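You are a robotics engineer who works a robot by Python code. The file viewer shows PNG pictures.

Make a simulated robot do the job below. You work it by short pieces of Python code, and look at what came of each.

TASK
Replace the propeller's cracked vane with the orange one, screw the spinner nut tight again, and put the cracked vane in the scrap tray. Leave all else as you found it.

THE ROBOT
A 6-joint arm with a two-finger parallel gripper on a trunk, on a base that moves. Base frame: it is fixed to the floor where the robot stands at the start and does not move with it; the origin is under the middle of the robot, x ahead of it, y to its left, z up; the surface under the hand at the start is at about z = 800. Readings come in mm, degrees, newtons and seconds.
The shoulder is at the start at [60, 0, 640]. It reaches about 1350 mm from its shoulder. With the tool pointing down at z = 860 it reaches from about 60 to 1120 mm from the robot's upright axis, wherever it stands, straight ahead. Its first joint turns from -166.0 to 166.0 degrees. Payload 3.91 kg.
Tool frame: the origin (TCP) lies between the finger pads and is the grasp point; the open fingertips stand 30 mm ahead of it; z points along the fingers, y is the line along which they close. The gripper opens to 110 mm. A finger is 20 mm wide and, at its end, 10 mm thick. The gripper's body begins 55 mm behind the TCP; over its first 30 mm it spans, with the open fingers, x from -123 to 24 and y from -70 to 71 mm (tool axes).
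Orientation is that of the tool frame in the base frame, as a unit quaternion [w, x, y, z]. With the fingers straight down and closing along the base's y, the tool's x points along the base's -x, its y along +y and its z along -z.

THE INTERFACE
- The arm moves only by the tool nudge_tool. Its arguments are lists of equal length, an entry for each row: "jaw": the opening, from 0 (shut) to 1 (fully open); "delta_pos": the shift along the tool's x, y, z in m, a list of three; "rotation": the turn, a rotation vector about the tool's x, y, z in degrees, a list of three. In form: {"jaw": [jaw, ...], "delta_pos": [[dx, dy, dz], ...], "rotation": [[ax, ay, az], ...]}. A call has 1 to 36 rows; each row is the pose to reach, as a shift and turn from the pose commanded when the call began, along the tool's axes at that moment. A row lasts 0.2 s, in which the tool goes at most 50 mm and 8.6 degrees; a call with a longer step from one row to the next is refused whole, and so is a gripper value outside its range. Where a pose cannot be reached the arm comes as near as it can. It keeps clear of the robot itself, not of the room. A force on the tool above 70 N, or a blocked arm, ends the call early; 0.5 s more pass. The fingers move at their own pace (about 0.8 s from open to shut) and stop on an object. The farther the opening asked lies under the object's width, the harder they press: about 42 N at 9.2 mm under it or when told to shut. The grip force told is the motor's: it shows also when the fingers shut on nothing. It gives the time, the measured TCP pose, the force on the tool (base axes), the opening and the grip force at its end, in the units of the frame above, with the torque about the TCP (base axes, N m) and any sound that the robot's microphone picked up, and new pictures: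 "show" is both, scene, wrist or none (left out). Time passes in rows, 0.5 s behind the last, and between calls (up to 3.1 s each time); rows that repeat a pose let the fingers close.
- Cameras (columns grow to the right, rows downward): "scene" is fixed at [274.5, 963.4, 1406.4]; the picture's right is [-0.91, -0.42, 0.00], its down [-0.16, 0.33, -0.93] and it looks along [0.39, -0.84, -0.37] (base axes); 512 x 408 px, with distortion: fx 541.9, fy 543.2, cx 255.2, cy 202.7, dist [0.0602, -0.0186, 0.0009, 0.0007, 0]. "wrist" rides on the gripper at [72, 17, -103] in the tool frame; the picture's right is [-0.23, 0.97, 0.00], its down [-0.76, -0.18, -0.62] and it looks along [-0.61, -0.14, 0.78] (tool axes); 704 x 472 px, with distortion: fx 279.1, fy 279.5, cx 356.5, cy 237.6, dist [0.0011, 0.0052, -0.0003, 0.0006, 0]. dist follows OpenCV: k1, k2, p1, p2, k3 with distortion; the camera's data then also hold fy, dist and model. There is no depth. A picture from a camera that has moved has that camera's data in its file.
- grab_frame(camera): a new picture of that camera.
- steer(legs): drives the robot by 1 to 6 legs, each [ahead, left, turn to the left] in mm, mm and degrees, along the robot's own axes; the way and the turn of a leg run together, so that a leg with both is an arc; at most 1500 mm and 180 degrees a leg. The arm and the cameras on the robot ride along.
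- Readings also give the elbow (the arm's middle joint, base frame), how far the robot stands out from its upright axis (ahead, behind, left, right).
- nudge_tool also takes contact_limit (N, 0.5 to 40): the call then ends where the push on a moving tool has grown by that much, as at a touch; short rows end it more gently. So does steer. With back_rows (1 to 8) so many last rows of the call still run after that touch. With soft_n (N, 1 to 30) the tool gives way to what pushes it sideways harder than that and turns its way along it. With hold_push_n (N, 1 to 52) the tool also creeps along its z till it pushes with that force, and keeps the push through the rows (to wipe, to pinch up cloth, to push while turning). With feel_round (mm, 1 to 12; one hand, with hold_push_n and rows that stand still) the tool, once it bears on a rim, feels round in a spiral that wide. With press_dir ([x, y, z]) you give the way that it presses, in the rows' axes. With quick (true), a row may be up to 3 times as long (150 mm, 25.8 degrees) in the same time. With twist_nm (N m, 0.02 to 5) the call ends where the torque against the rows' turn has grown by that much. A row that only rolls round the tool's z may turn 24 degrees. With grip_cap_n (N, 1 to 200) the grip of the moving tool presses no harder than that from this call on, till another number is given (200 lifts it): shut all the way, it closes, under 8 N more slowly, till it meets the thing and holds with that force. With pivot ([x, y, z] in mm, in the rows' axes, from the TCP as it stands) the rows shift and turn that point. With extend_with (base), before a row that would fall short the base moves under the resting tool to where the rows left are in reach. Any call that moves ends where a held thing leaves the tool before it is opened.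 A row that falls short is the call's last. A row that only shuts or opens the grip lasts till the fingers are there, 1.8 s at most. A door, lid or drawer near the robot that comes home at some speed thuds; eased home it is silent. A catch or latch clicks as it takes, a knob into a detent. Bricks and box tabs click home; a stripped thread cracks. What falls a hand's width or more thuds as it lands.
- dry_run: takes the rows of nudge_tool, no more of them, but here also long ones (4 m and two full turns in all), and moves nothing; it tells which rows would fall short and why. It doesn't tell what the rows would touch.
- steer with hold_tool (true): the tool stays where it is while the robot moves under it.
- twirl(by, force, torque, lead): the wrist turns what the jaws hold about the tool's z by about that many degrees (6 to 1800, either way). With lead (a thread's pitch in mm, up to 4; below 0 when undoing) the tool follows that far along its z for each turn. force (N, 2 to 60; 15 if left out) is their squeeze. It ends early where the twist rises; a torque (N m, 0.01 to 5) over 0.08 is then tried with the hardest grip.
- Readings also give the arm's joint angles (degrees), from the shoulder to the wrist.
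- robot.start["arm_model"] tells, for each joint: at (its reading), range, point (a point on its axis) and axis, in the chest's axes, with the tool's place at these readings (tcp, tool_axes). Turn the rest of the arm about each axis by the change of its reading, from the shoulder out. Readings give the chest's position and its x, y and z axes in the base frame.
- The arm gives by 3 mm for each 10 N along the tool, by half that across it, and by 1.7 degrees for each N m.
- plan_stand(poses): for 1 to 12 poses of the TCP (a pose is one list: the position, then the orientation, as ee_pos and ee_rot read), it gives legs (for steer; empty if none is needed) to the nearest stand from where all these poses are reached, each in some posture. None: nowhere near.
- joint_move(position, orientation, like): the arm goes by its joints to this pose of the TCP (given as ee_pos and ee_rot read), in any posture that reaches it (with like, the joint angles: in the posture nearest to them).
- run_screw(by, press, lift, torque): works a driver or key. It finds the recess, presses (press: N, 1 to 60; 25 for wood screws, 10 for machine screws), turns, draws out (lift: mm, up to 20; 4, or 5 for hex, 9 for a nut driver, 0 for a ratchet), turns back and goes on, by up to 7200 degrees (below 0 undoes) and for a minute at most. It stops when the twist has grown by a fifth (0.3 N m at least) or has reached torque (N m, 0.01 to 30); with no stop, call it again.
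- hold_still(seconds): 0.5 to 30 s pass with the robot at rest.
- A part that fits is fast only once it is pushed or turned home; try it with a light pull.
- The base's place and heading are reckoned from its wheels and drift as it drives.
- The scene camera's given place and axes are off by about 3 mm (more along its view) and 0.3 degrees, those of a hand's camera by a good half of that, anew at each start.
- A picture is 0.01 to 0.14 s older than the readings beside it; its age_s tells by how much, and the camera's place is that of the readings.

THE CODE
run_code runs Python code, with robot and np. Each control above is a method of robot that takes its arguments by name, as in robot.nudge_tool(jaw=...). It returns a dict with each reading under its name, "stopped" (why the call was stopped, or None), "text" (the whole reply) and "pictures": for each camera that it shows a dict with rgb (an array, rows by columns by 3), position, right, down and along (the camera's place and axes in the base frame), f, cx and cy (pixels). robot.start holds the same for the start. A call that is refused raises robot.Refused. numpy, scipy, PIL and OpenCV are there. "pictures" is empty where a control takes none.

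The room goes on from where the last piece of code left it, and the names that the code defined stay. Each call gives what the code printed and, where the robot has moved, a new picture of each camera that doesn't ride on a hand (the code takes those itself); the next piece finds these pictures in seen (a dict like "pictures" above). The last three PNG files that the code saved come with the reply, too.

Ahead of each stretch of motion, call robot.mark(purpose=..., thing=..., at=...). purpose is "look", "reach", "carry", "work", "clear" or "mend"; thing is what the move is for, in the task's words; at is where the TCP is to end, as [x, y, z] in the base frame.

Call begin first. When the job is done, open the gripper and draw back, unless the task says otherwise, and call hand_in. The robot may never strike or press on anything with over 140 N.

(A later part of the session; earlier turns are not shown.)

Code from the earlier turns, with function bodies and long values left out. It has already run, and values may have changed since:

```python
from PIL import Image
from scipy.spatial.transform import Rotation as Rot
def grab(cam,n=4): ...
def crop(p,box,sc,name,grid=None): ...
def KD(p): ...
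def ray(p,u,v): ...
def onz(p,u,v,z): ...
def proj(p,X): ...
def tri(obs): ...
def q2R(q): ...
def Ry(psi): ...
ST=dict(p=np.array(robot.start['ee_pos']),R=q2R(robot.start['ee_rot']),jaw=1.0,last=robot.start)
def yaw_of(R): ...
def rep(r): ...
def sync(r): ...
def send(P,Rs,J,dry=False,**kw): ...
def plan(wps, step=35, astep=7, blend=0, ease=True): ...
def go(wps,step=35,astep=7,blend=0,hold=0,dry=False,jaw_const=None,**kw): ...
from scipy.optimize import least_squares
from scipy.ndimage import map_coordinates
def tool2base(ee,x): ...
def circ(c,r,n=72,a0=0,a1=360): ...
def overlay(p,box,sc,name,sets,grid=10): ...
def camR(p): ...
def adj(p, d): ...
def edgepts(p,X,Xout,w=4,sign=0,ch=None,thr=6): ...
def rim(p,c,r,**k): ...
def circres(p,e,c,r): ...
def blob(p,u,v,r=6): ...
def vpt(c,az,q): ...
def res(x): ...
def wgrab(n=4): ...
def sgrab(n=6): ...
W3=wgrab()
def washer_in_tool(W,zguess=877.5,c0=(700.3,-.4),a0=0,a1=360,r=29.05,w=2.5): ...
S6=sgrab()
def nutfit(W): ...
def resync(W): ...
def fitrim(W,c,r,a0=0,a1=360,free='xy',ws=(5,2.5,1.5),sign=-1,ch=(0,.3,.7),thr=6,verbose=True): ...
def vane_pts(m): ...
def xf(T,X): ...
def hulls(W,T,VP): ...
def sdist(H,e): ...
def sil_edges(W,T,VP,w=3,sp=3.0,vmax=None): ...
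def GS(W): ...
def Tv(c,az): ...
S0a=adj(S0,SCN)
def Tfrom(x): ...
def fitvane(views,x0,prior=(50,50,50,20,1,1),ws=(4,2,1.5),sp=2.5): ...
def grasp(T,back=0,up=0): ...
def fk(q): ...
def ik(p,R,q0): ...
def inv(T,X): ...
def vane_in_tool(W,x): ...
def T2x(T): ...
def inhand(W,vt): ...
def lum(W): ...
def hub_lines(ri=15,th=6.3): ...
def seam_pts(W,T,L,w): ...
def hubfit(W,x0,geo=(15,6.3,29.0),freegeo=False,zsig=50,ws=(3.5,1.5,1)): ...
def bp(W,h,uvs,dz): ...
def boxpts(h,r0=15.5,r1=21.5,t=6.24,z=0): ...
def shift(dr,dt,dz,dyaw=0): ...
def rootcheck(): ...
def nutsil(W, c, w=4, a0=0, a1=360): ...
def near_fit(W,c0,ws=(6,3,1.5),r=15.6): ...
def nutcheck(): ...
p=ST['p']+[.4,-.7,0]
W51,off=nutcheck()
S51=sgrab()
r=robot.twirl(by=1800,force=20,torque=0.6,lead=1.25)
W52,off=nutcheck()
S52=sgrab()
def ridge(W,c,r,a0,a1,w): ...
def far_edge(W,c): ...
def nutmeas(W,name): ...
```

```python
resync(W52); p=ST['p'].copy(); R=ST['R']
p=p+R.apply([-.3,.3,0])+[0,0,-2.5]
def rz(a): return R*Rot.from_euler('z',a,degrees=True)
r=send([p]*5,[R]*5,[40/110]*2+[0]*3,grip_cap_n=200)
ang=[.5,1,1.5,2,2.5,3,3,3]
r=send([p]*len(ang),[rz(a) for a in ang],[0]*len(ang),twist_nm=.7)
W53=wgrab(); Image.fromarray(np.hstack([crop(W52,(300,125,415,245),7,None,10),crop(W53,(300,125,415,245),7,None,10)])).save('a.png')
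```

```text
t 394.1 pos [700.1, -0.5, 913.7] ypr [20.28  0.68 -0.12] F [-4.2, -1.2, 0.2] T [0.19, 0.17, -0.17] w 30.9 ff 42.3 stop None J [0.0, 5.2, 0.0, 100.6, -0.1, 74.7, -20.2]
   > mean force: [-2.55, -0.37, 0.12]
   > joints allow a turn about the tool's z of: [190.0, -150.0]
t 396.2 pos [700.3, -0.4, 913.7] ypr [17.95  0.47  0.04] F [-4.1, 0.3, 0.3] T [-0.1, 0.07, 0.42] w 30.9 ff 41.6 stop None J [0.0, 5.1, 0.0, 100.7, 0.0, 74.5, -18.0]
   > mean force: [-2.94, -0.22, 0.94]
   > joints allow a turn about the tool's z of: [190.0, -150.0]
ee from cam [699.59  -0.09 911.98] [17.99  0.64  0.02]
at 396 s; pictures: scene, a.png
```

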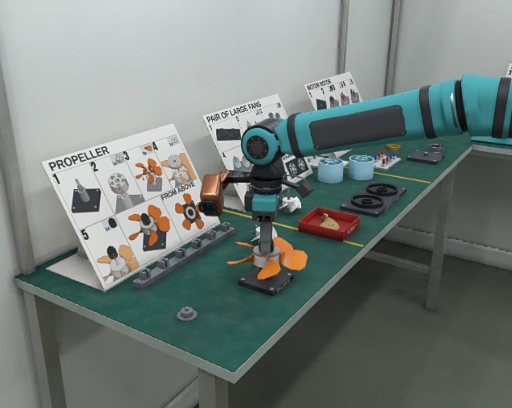

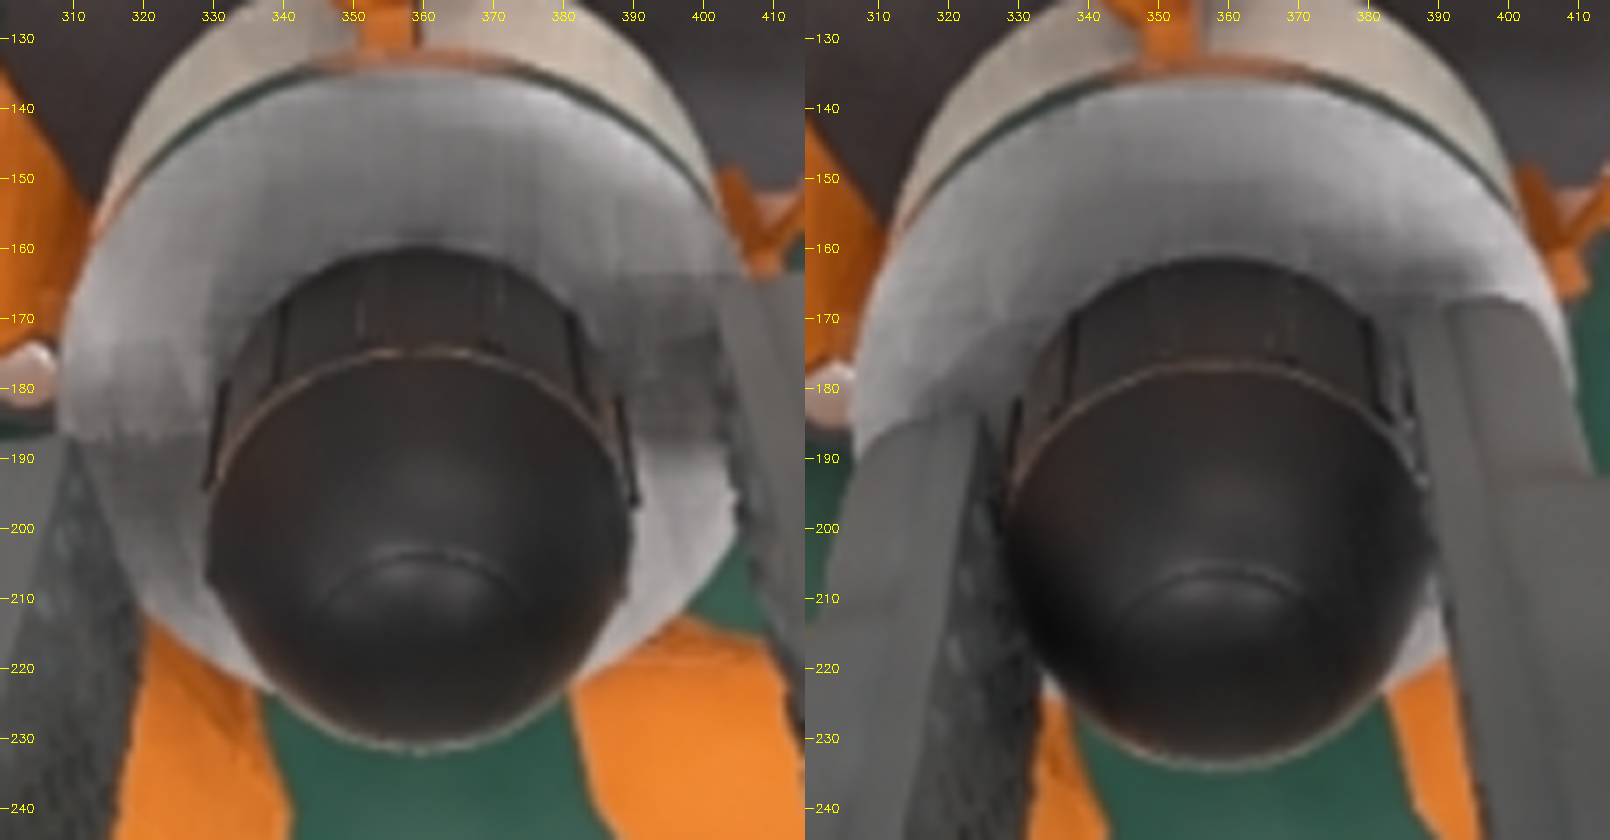

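```python
ang=[3.5,4,4.5,5,5.5,6,6,6]
r=send([p]*len(ang),[rz(a) for a in ang],[0]*len(ang),twist_nm=.3)
W54=wgrab(); Image.fromarray(np.hstack([crop(W53,(300,125,415,245),7,None,10),crop(W54,(300,125,415,245),7,None,10)])).save('a.png')
```

```text
t 397.9 pos [700.9, 1.3, 914.2] ypr [14.82  0.47  0.05] F [-0.7, 0.9, 1.2] T [0.03, 0.04, 0.27] w 30.9 ff 41.6 stop None J [0.0, 5.2, 0.0, 100.7, 0.0, 74.5, -14.9]
   > mean force: [-0.79, 1.15, 0.88]
   > joints allow a turn about the tool's z of: [180.0, -150.0]
ee from cam [700.38   0.76 912.99] [14.92  0.7   0.04]
at 398 s; pictures: scene, a.png
```

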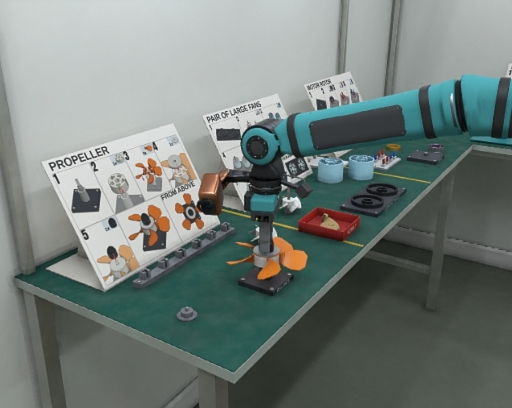

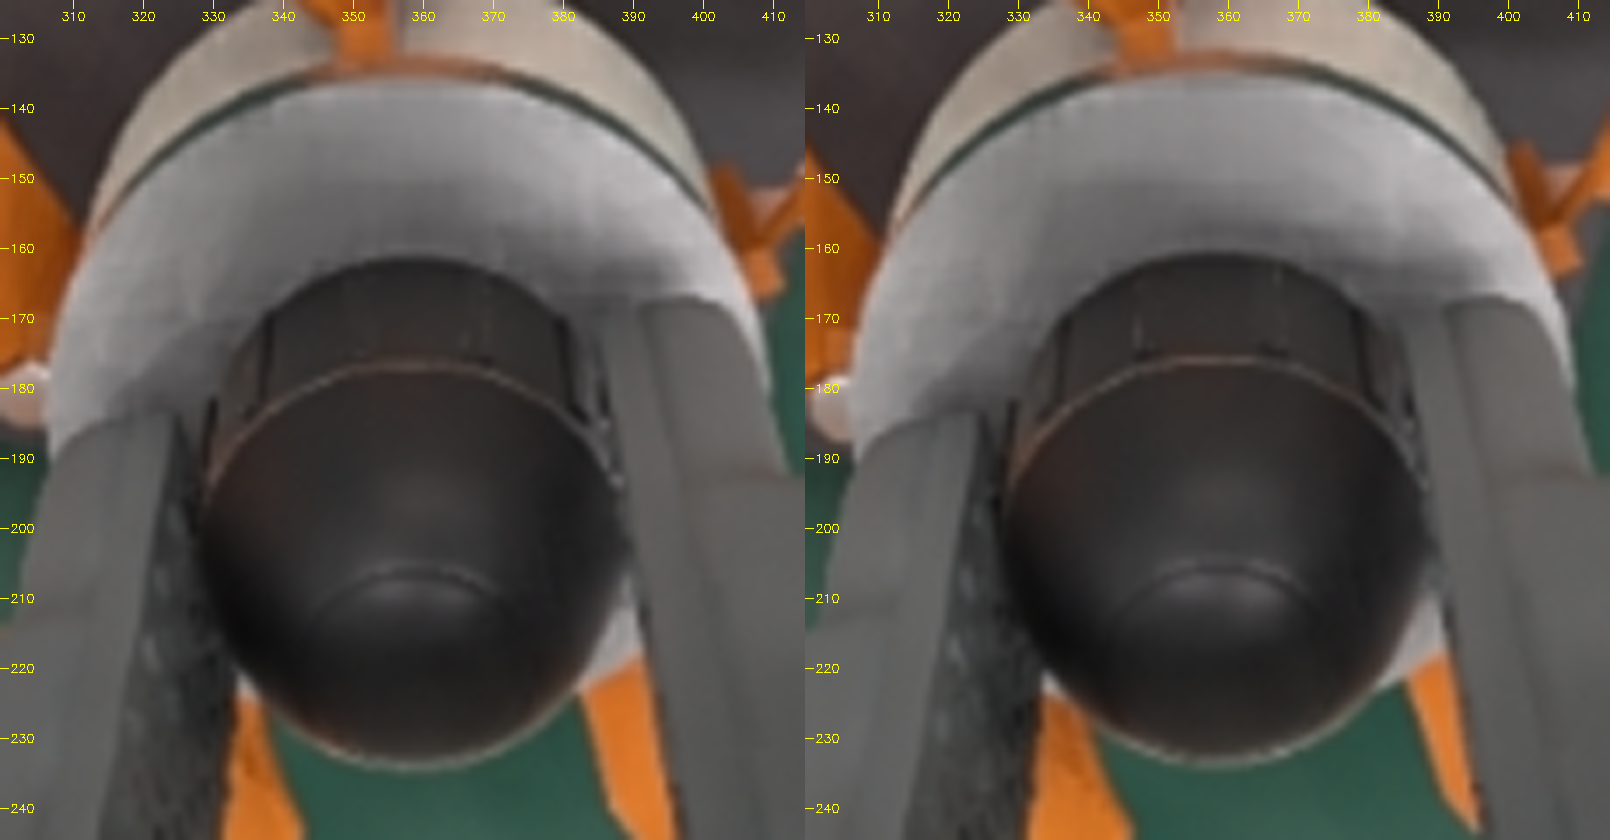

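```python
robot.mark(purpose='clear',thing='spinner nut',at=[660,-30,1040])
p=ST['p'].copy(); R=ST['R']
P1=[p,p+[0,0,3],p+[0,0,18]]
sv=dict(ST); ST['p']=P1[-1]; ST['jaw']=56/110
P2,R2,J2=plan([(p+[0,0,60],None,85),((660,-30,1040),None,110)],step=30,blend=.8)
ST.update(sv)
r=send(P1+P2,[R]*3+R2,[50/110,52/110,56/110]+J2)
W55=wgrab(); S55=sgrab(8)
crop(W55,(0,0,704,330),2,'a.png',50)
Image.fromarray(np.hstack([crop(S0a,(220,222,315,298),8,None,10),crop(S55,(220,222,315,298),8,None,10)])).save('b.png')
Image.fromarray(np.vstack([crop(S0a,(120,150,460,330),4,None),crop(S55,(120,150,460,330),4,None)])).save('c.png')
def topedge(S):
    g=S['rgb'].astype(float).mean(2)[229:241,264:268].mean(1); d=-np.diff(g); k=d.argmax(); return 229+.5+(d[k-1:k+2]*np.arange(k-1,k+2)).sum()/d[k-1:k+2].sum()
print('nut top row',topedge(S0a),topedge(S55),topedge(S6))
```

```text
t 400.4 pos [660.5, -30.6, 1039.4] ypr [14.48  0.6   0.16] F [0.2, 0.2, 0.1] T [0.0, -0.02, 0.01] w 109.8 ff 0.0 stop None J [3.0, 0.5, 0.0, 92.8, 0.1, 87.0, -17.3]
   > joints allow a turn about the tool's z of: [190.0, -150.0]
ee from cam [ 661.55  -30.26 1038.53] [14.43  0.67  0.05]
nut top row 234.7808798646362 234.8004975124378 232.53493912122815
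at 400 s; pictures: scene, a.png, b.png, c.png
```

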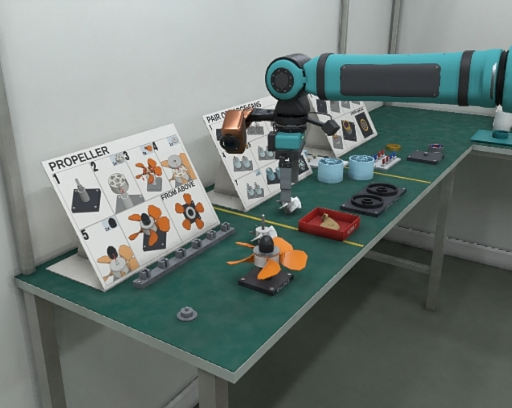

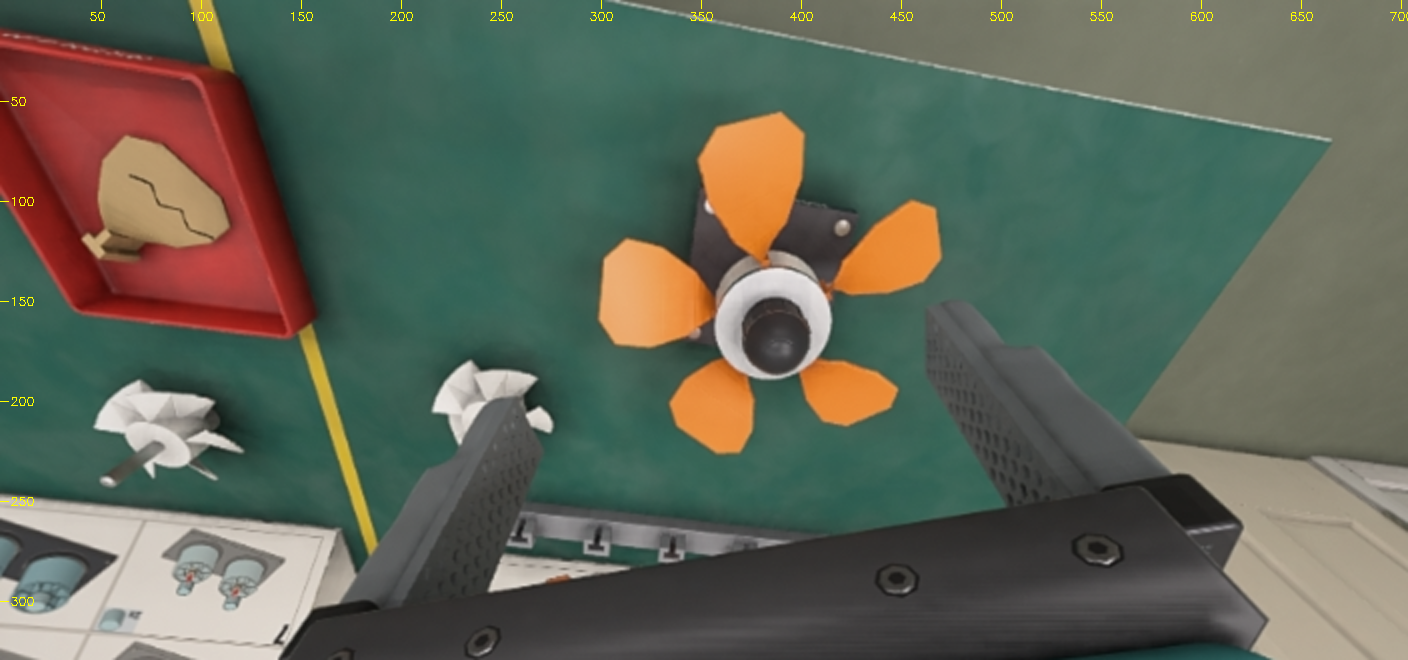

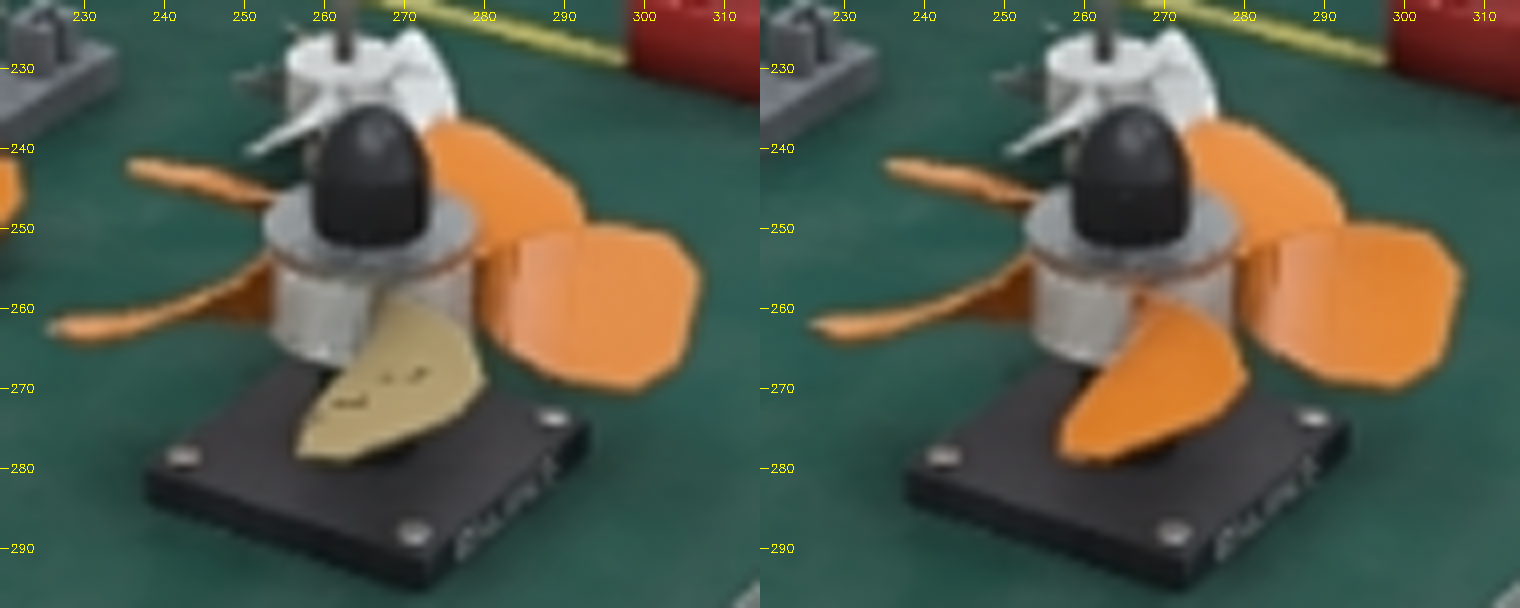

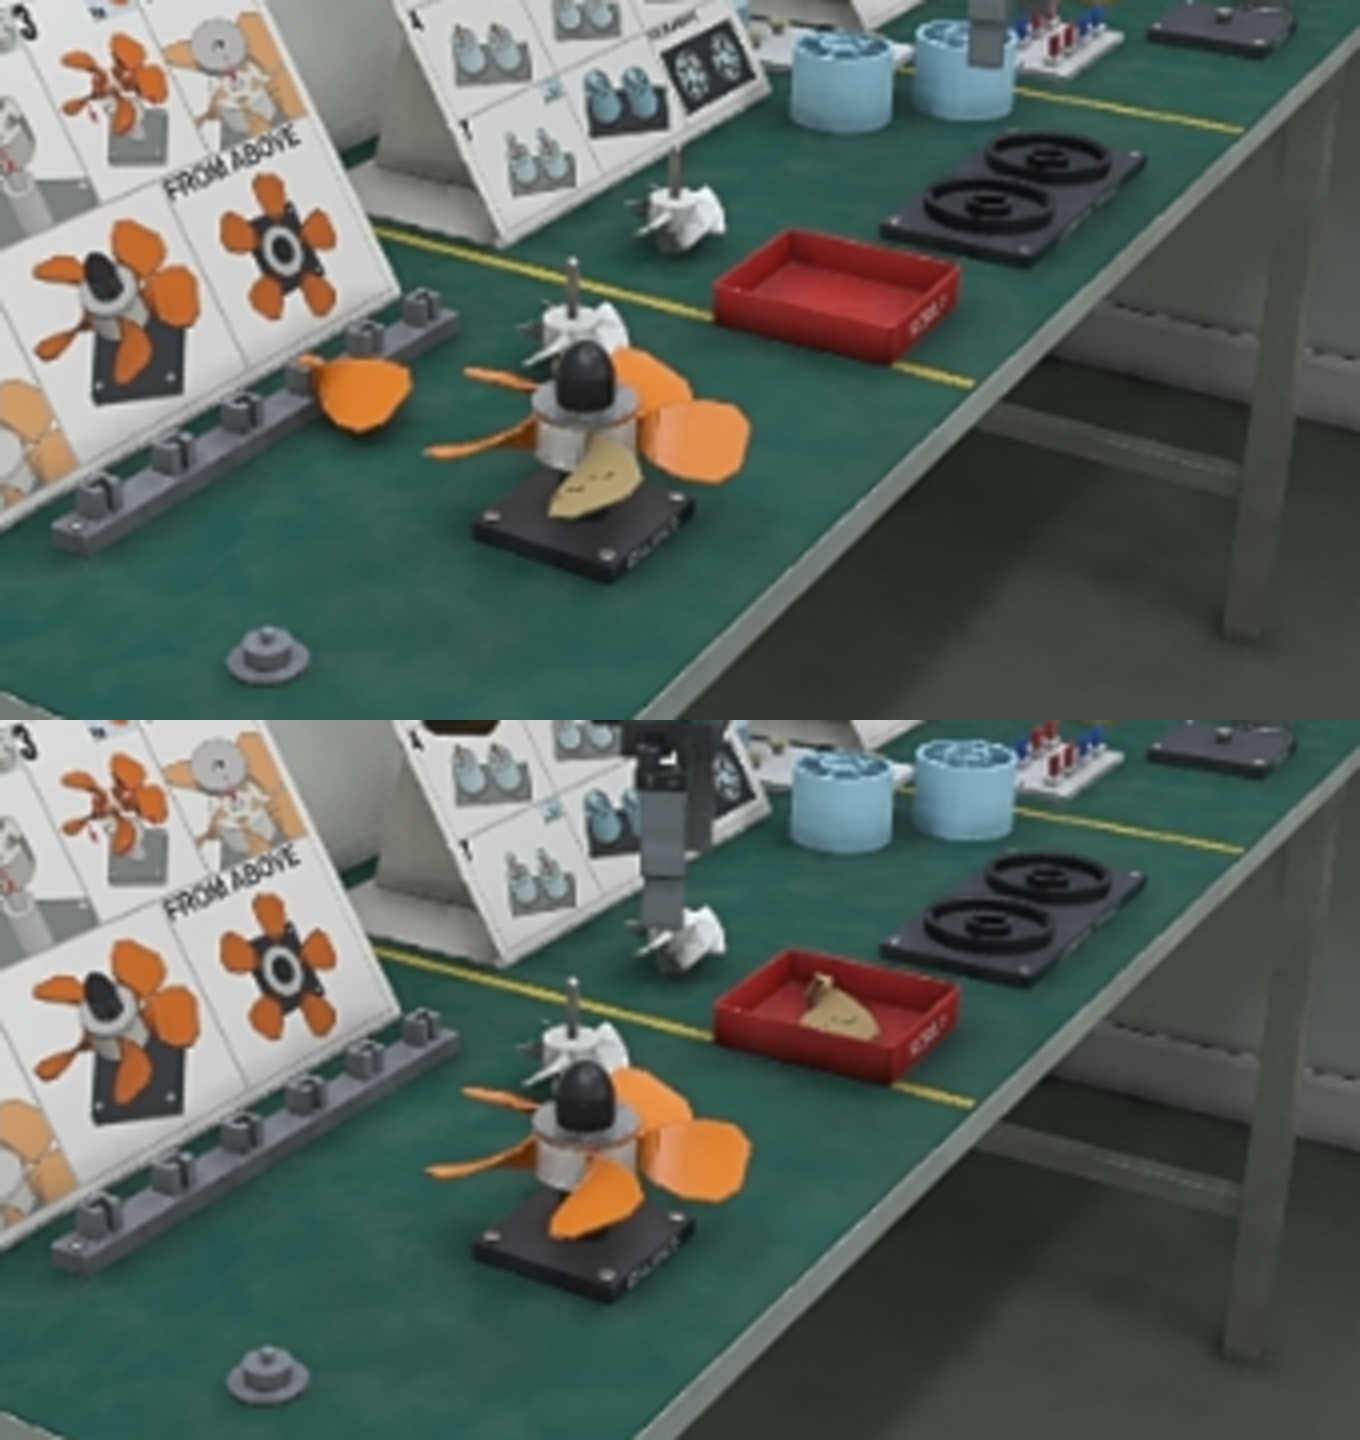

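Request:
hand_in()

```text
Handed in.
```

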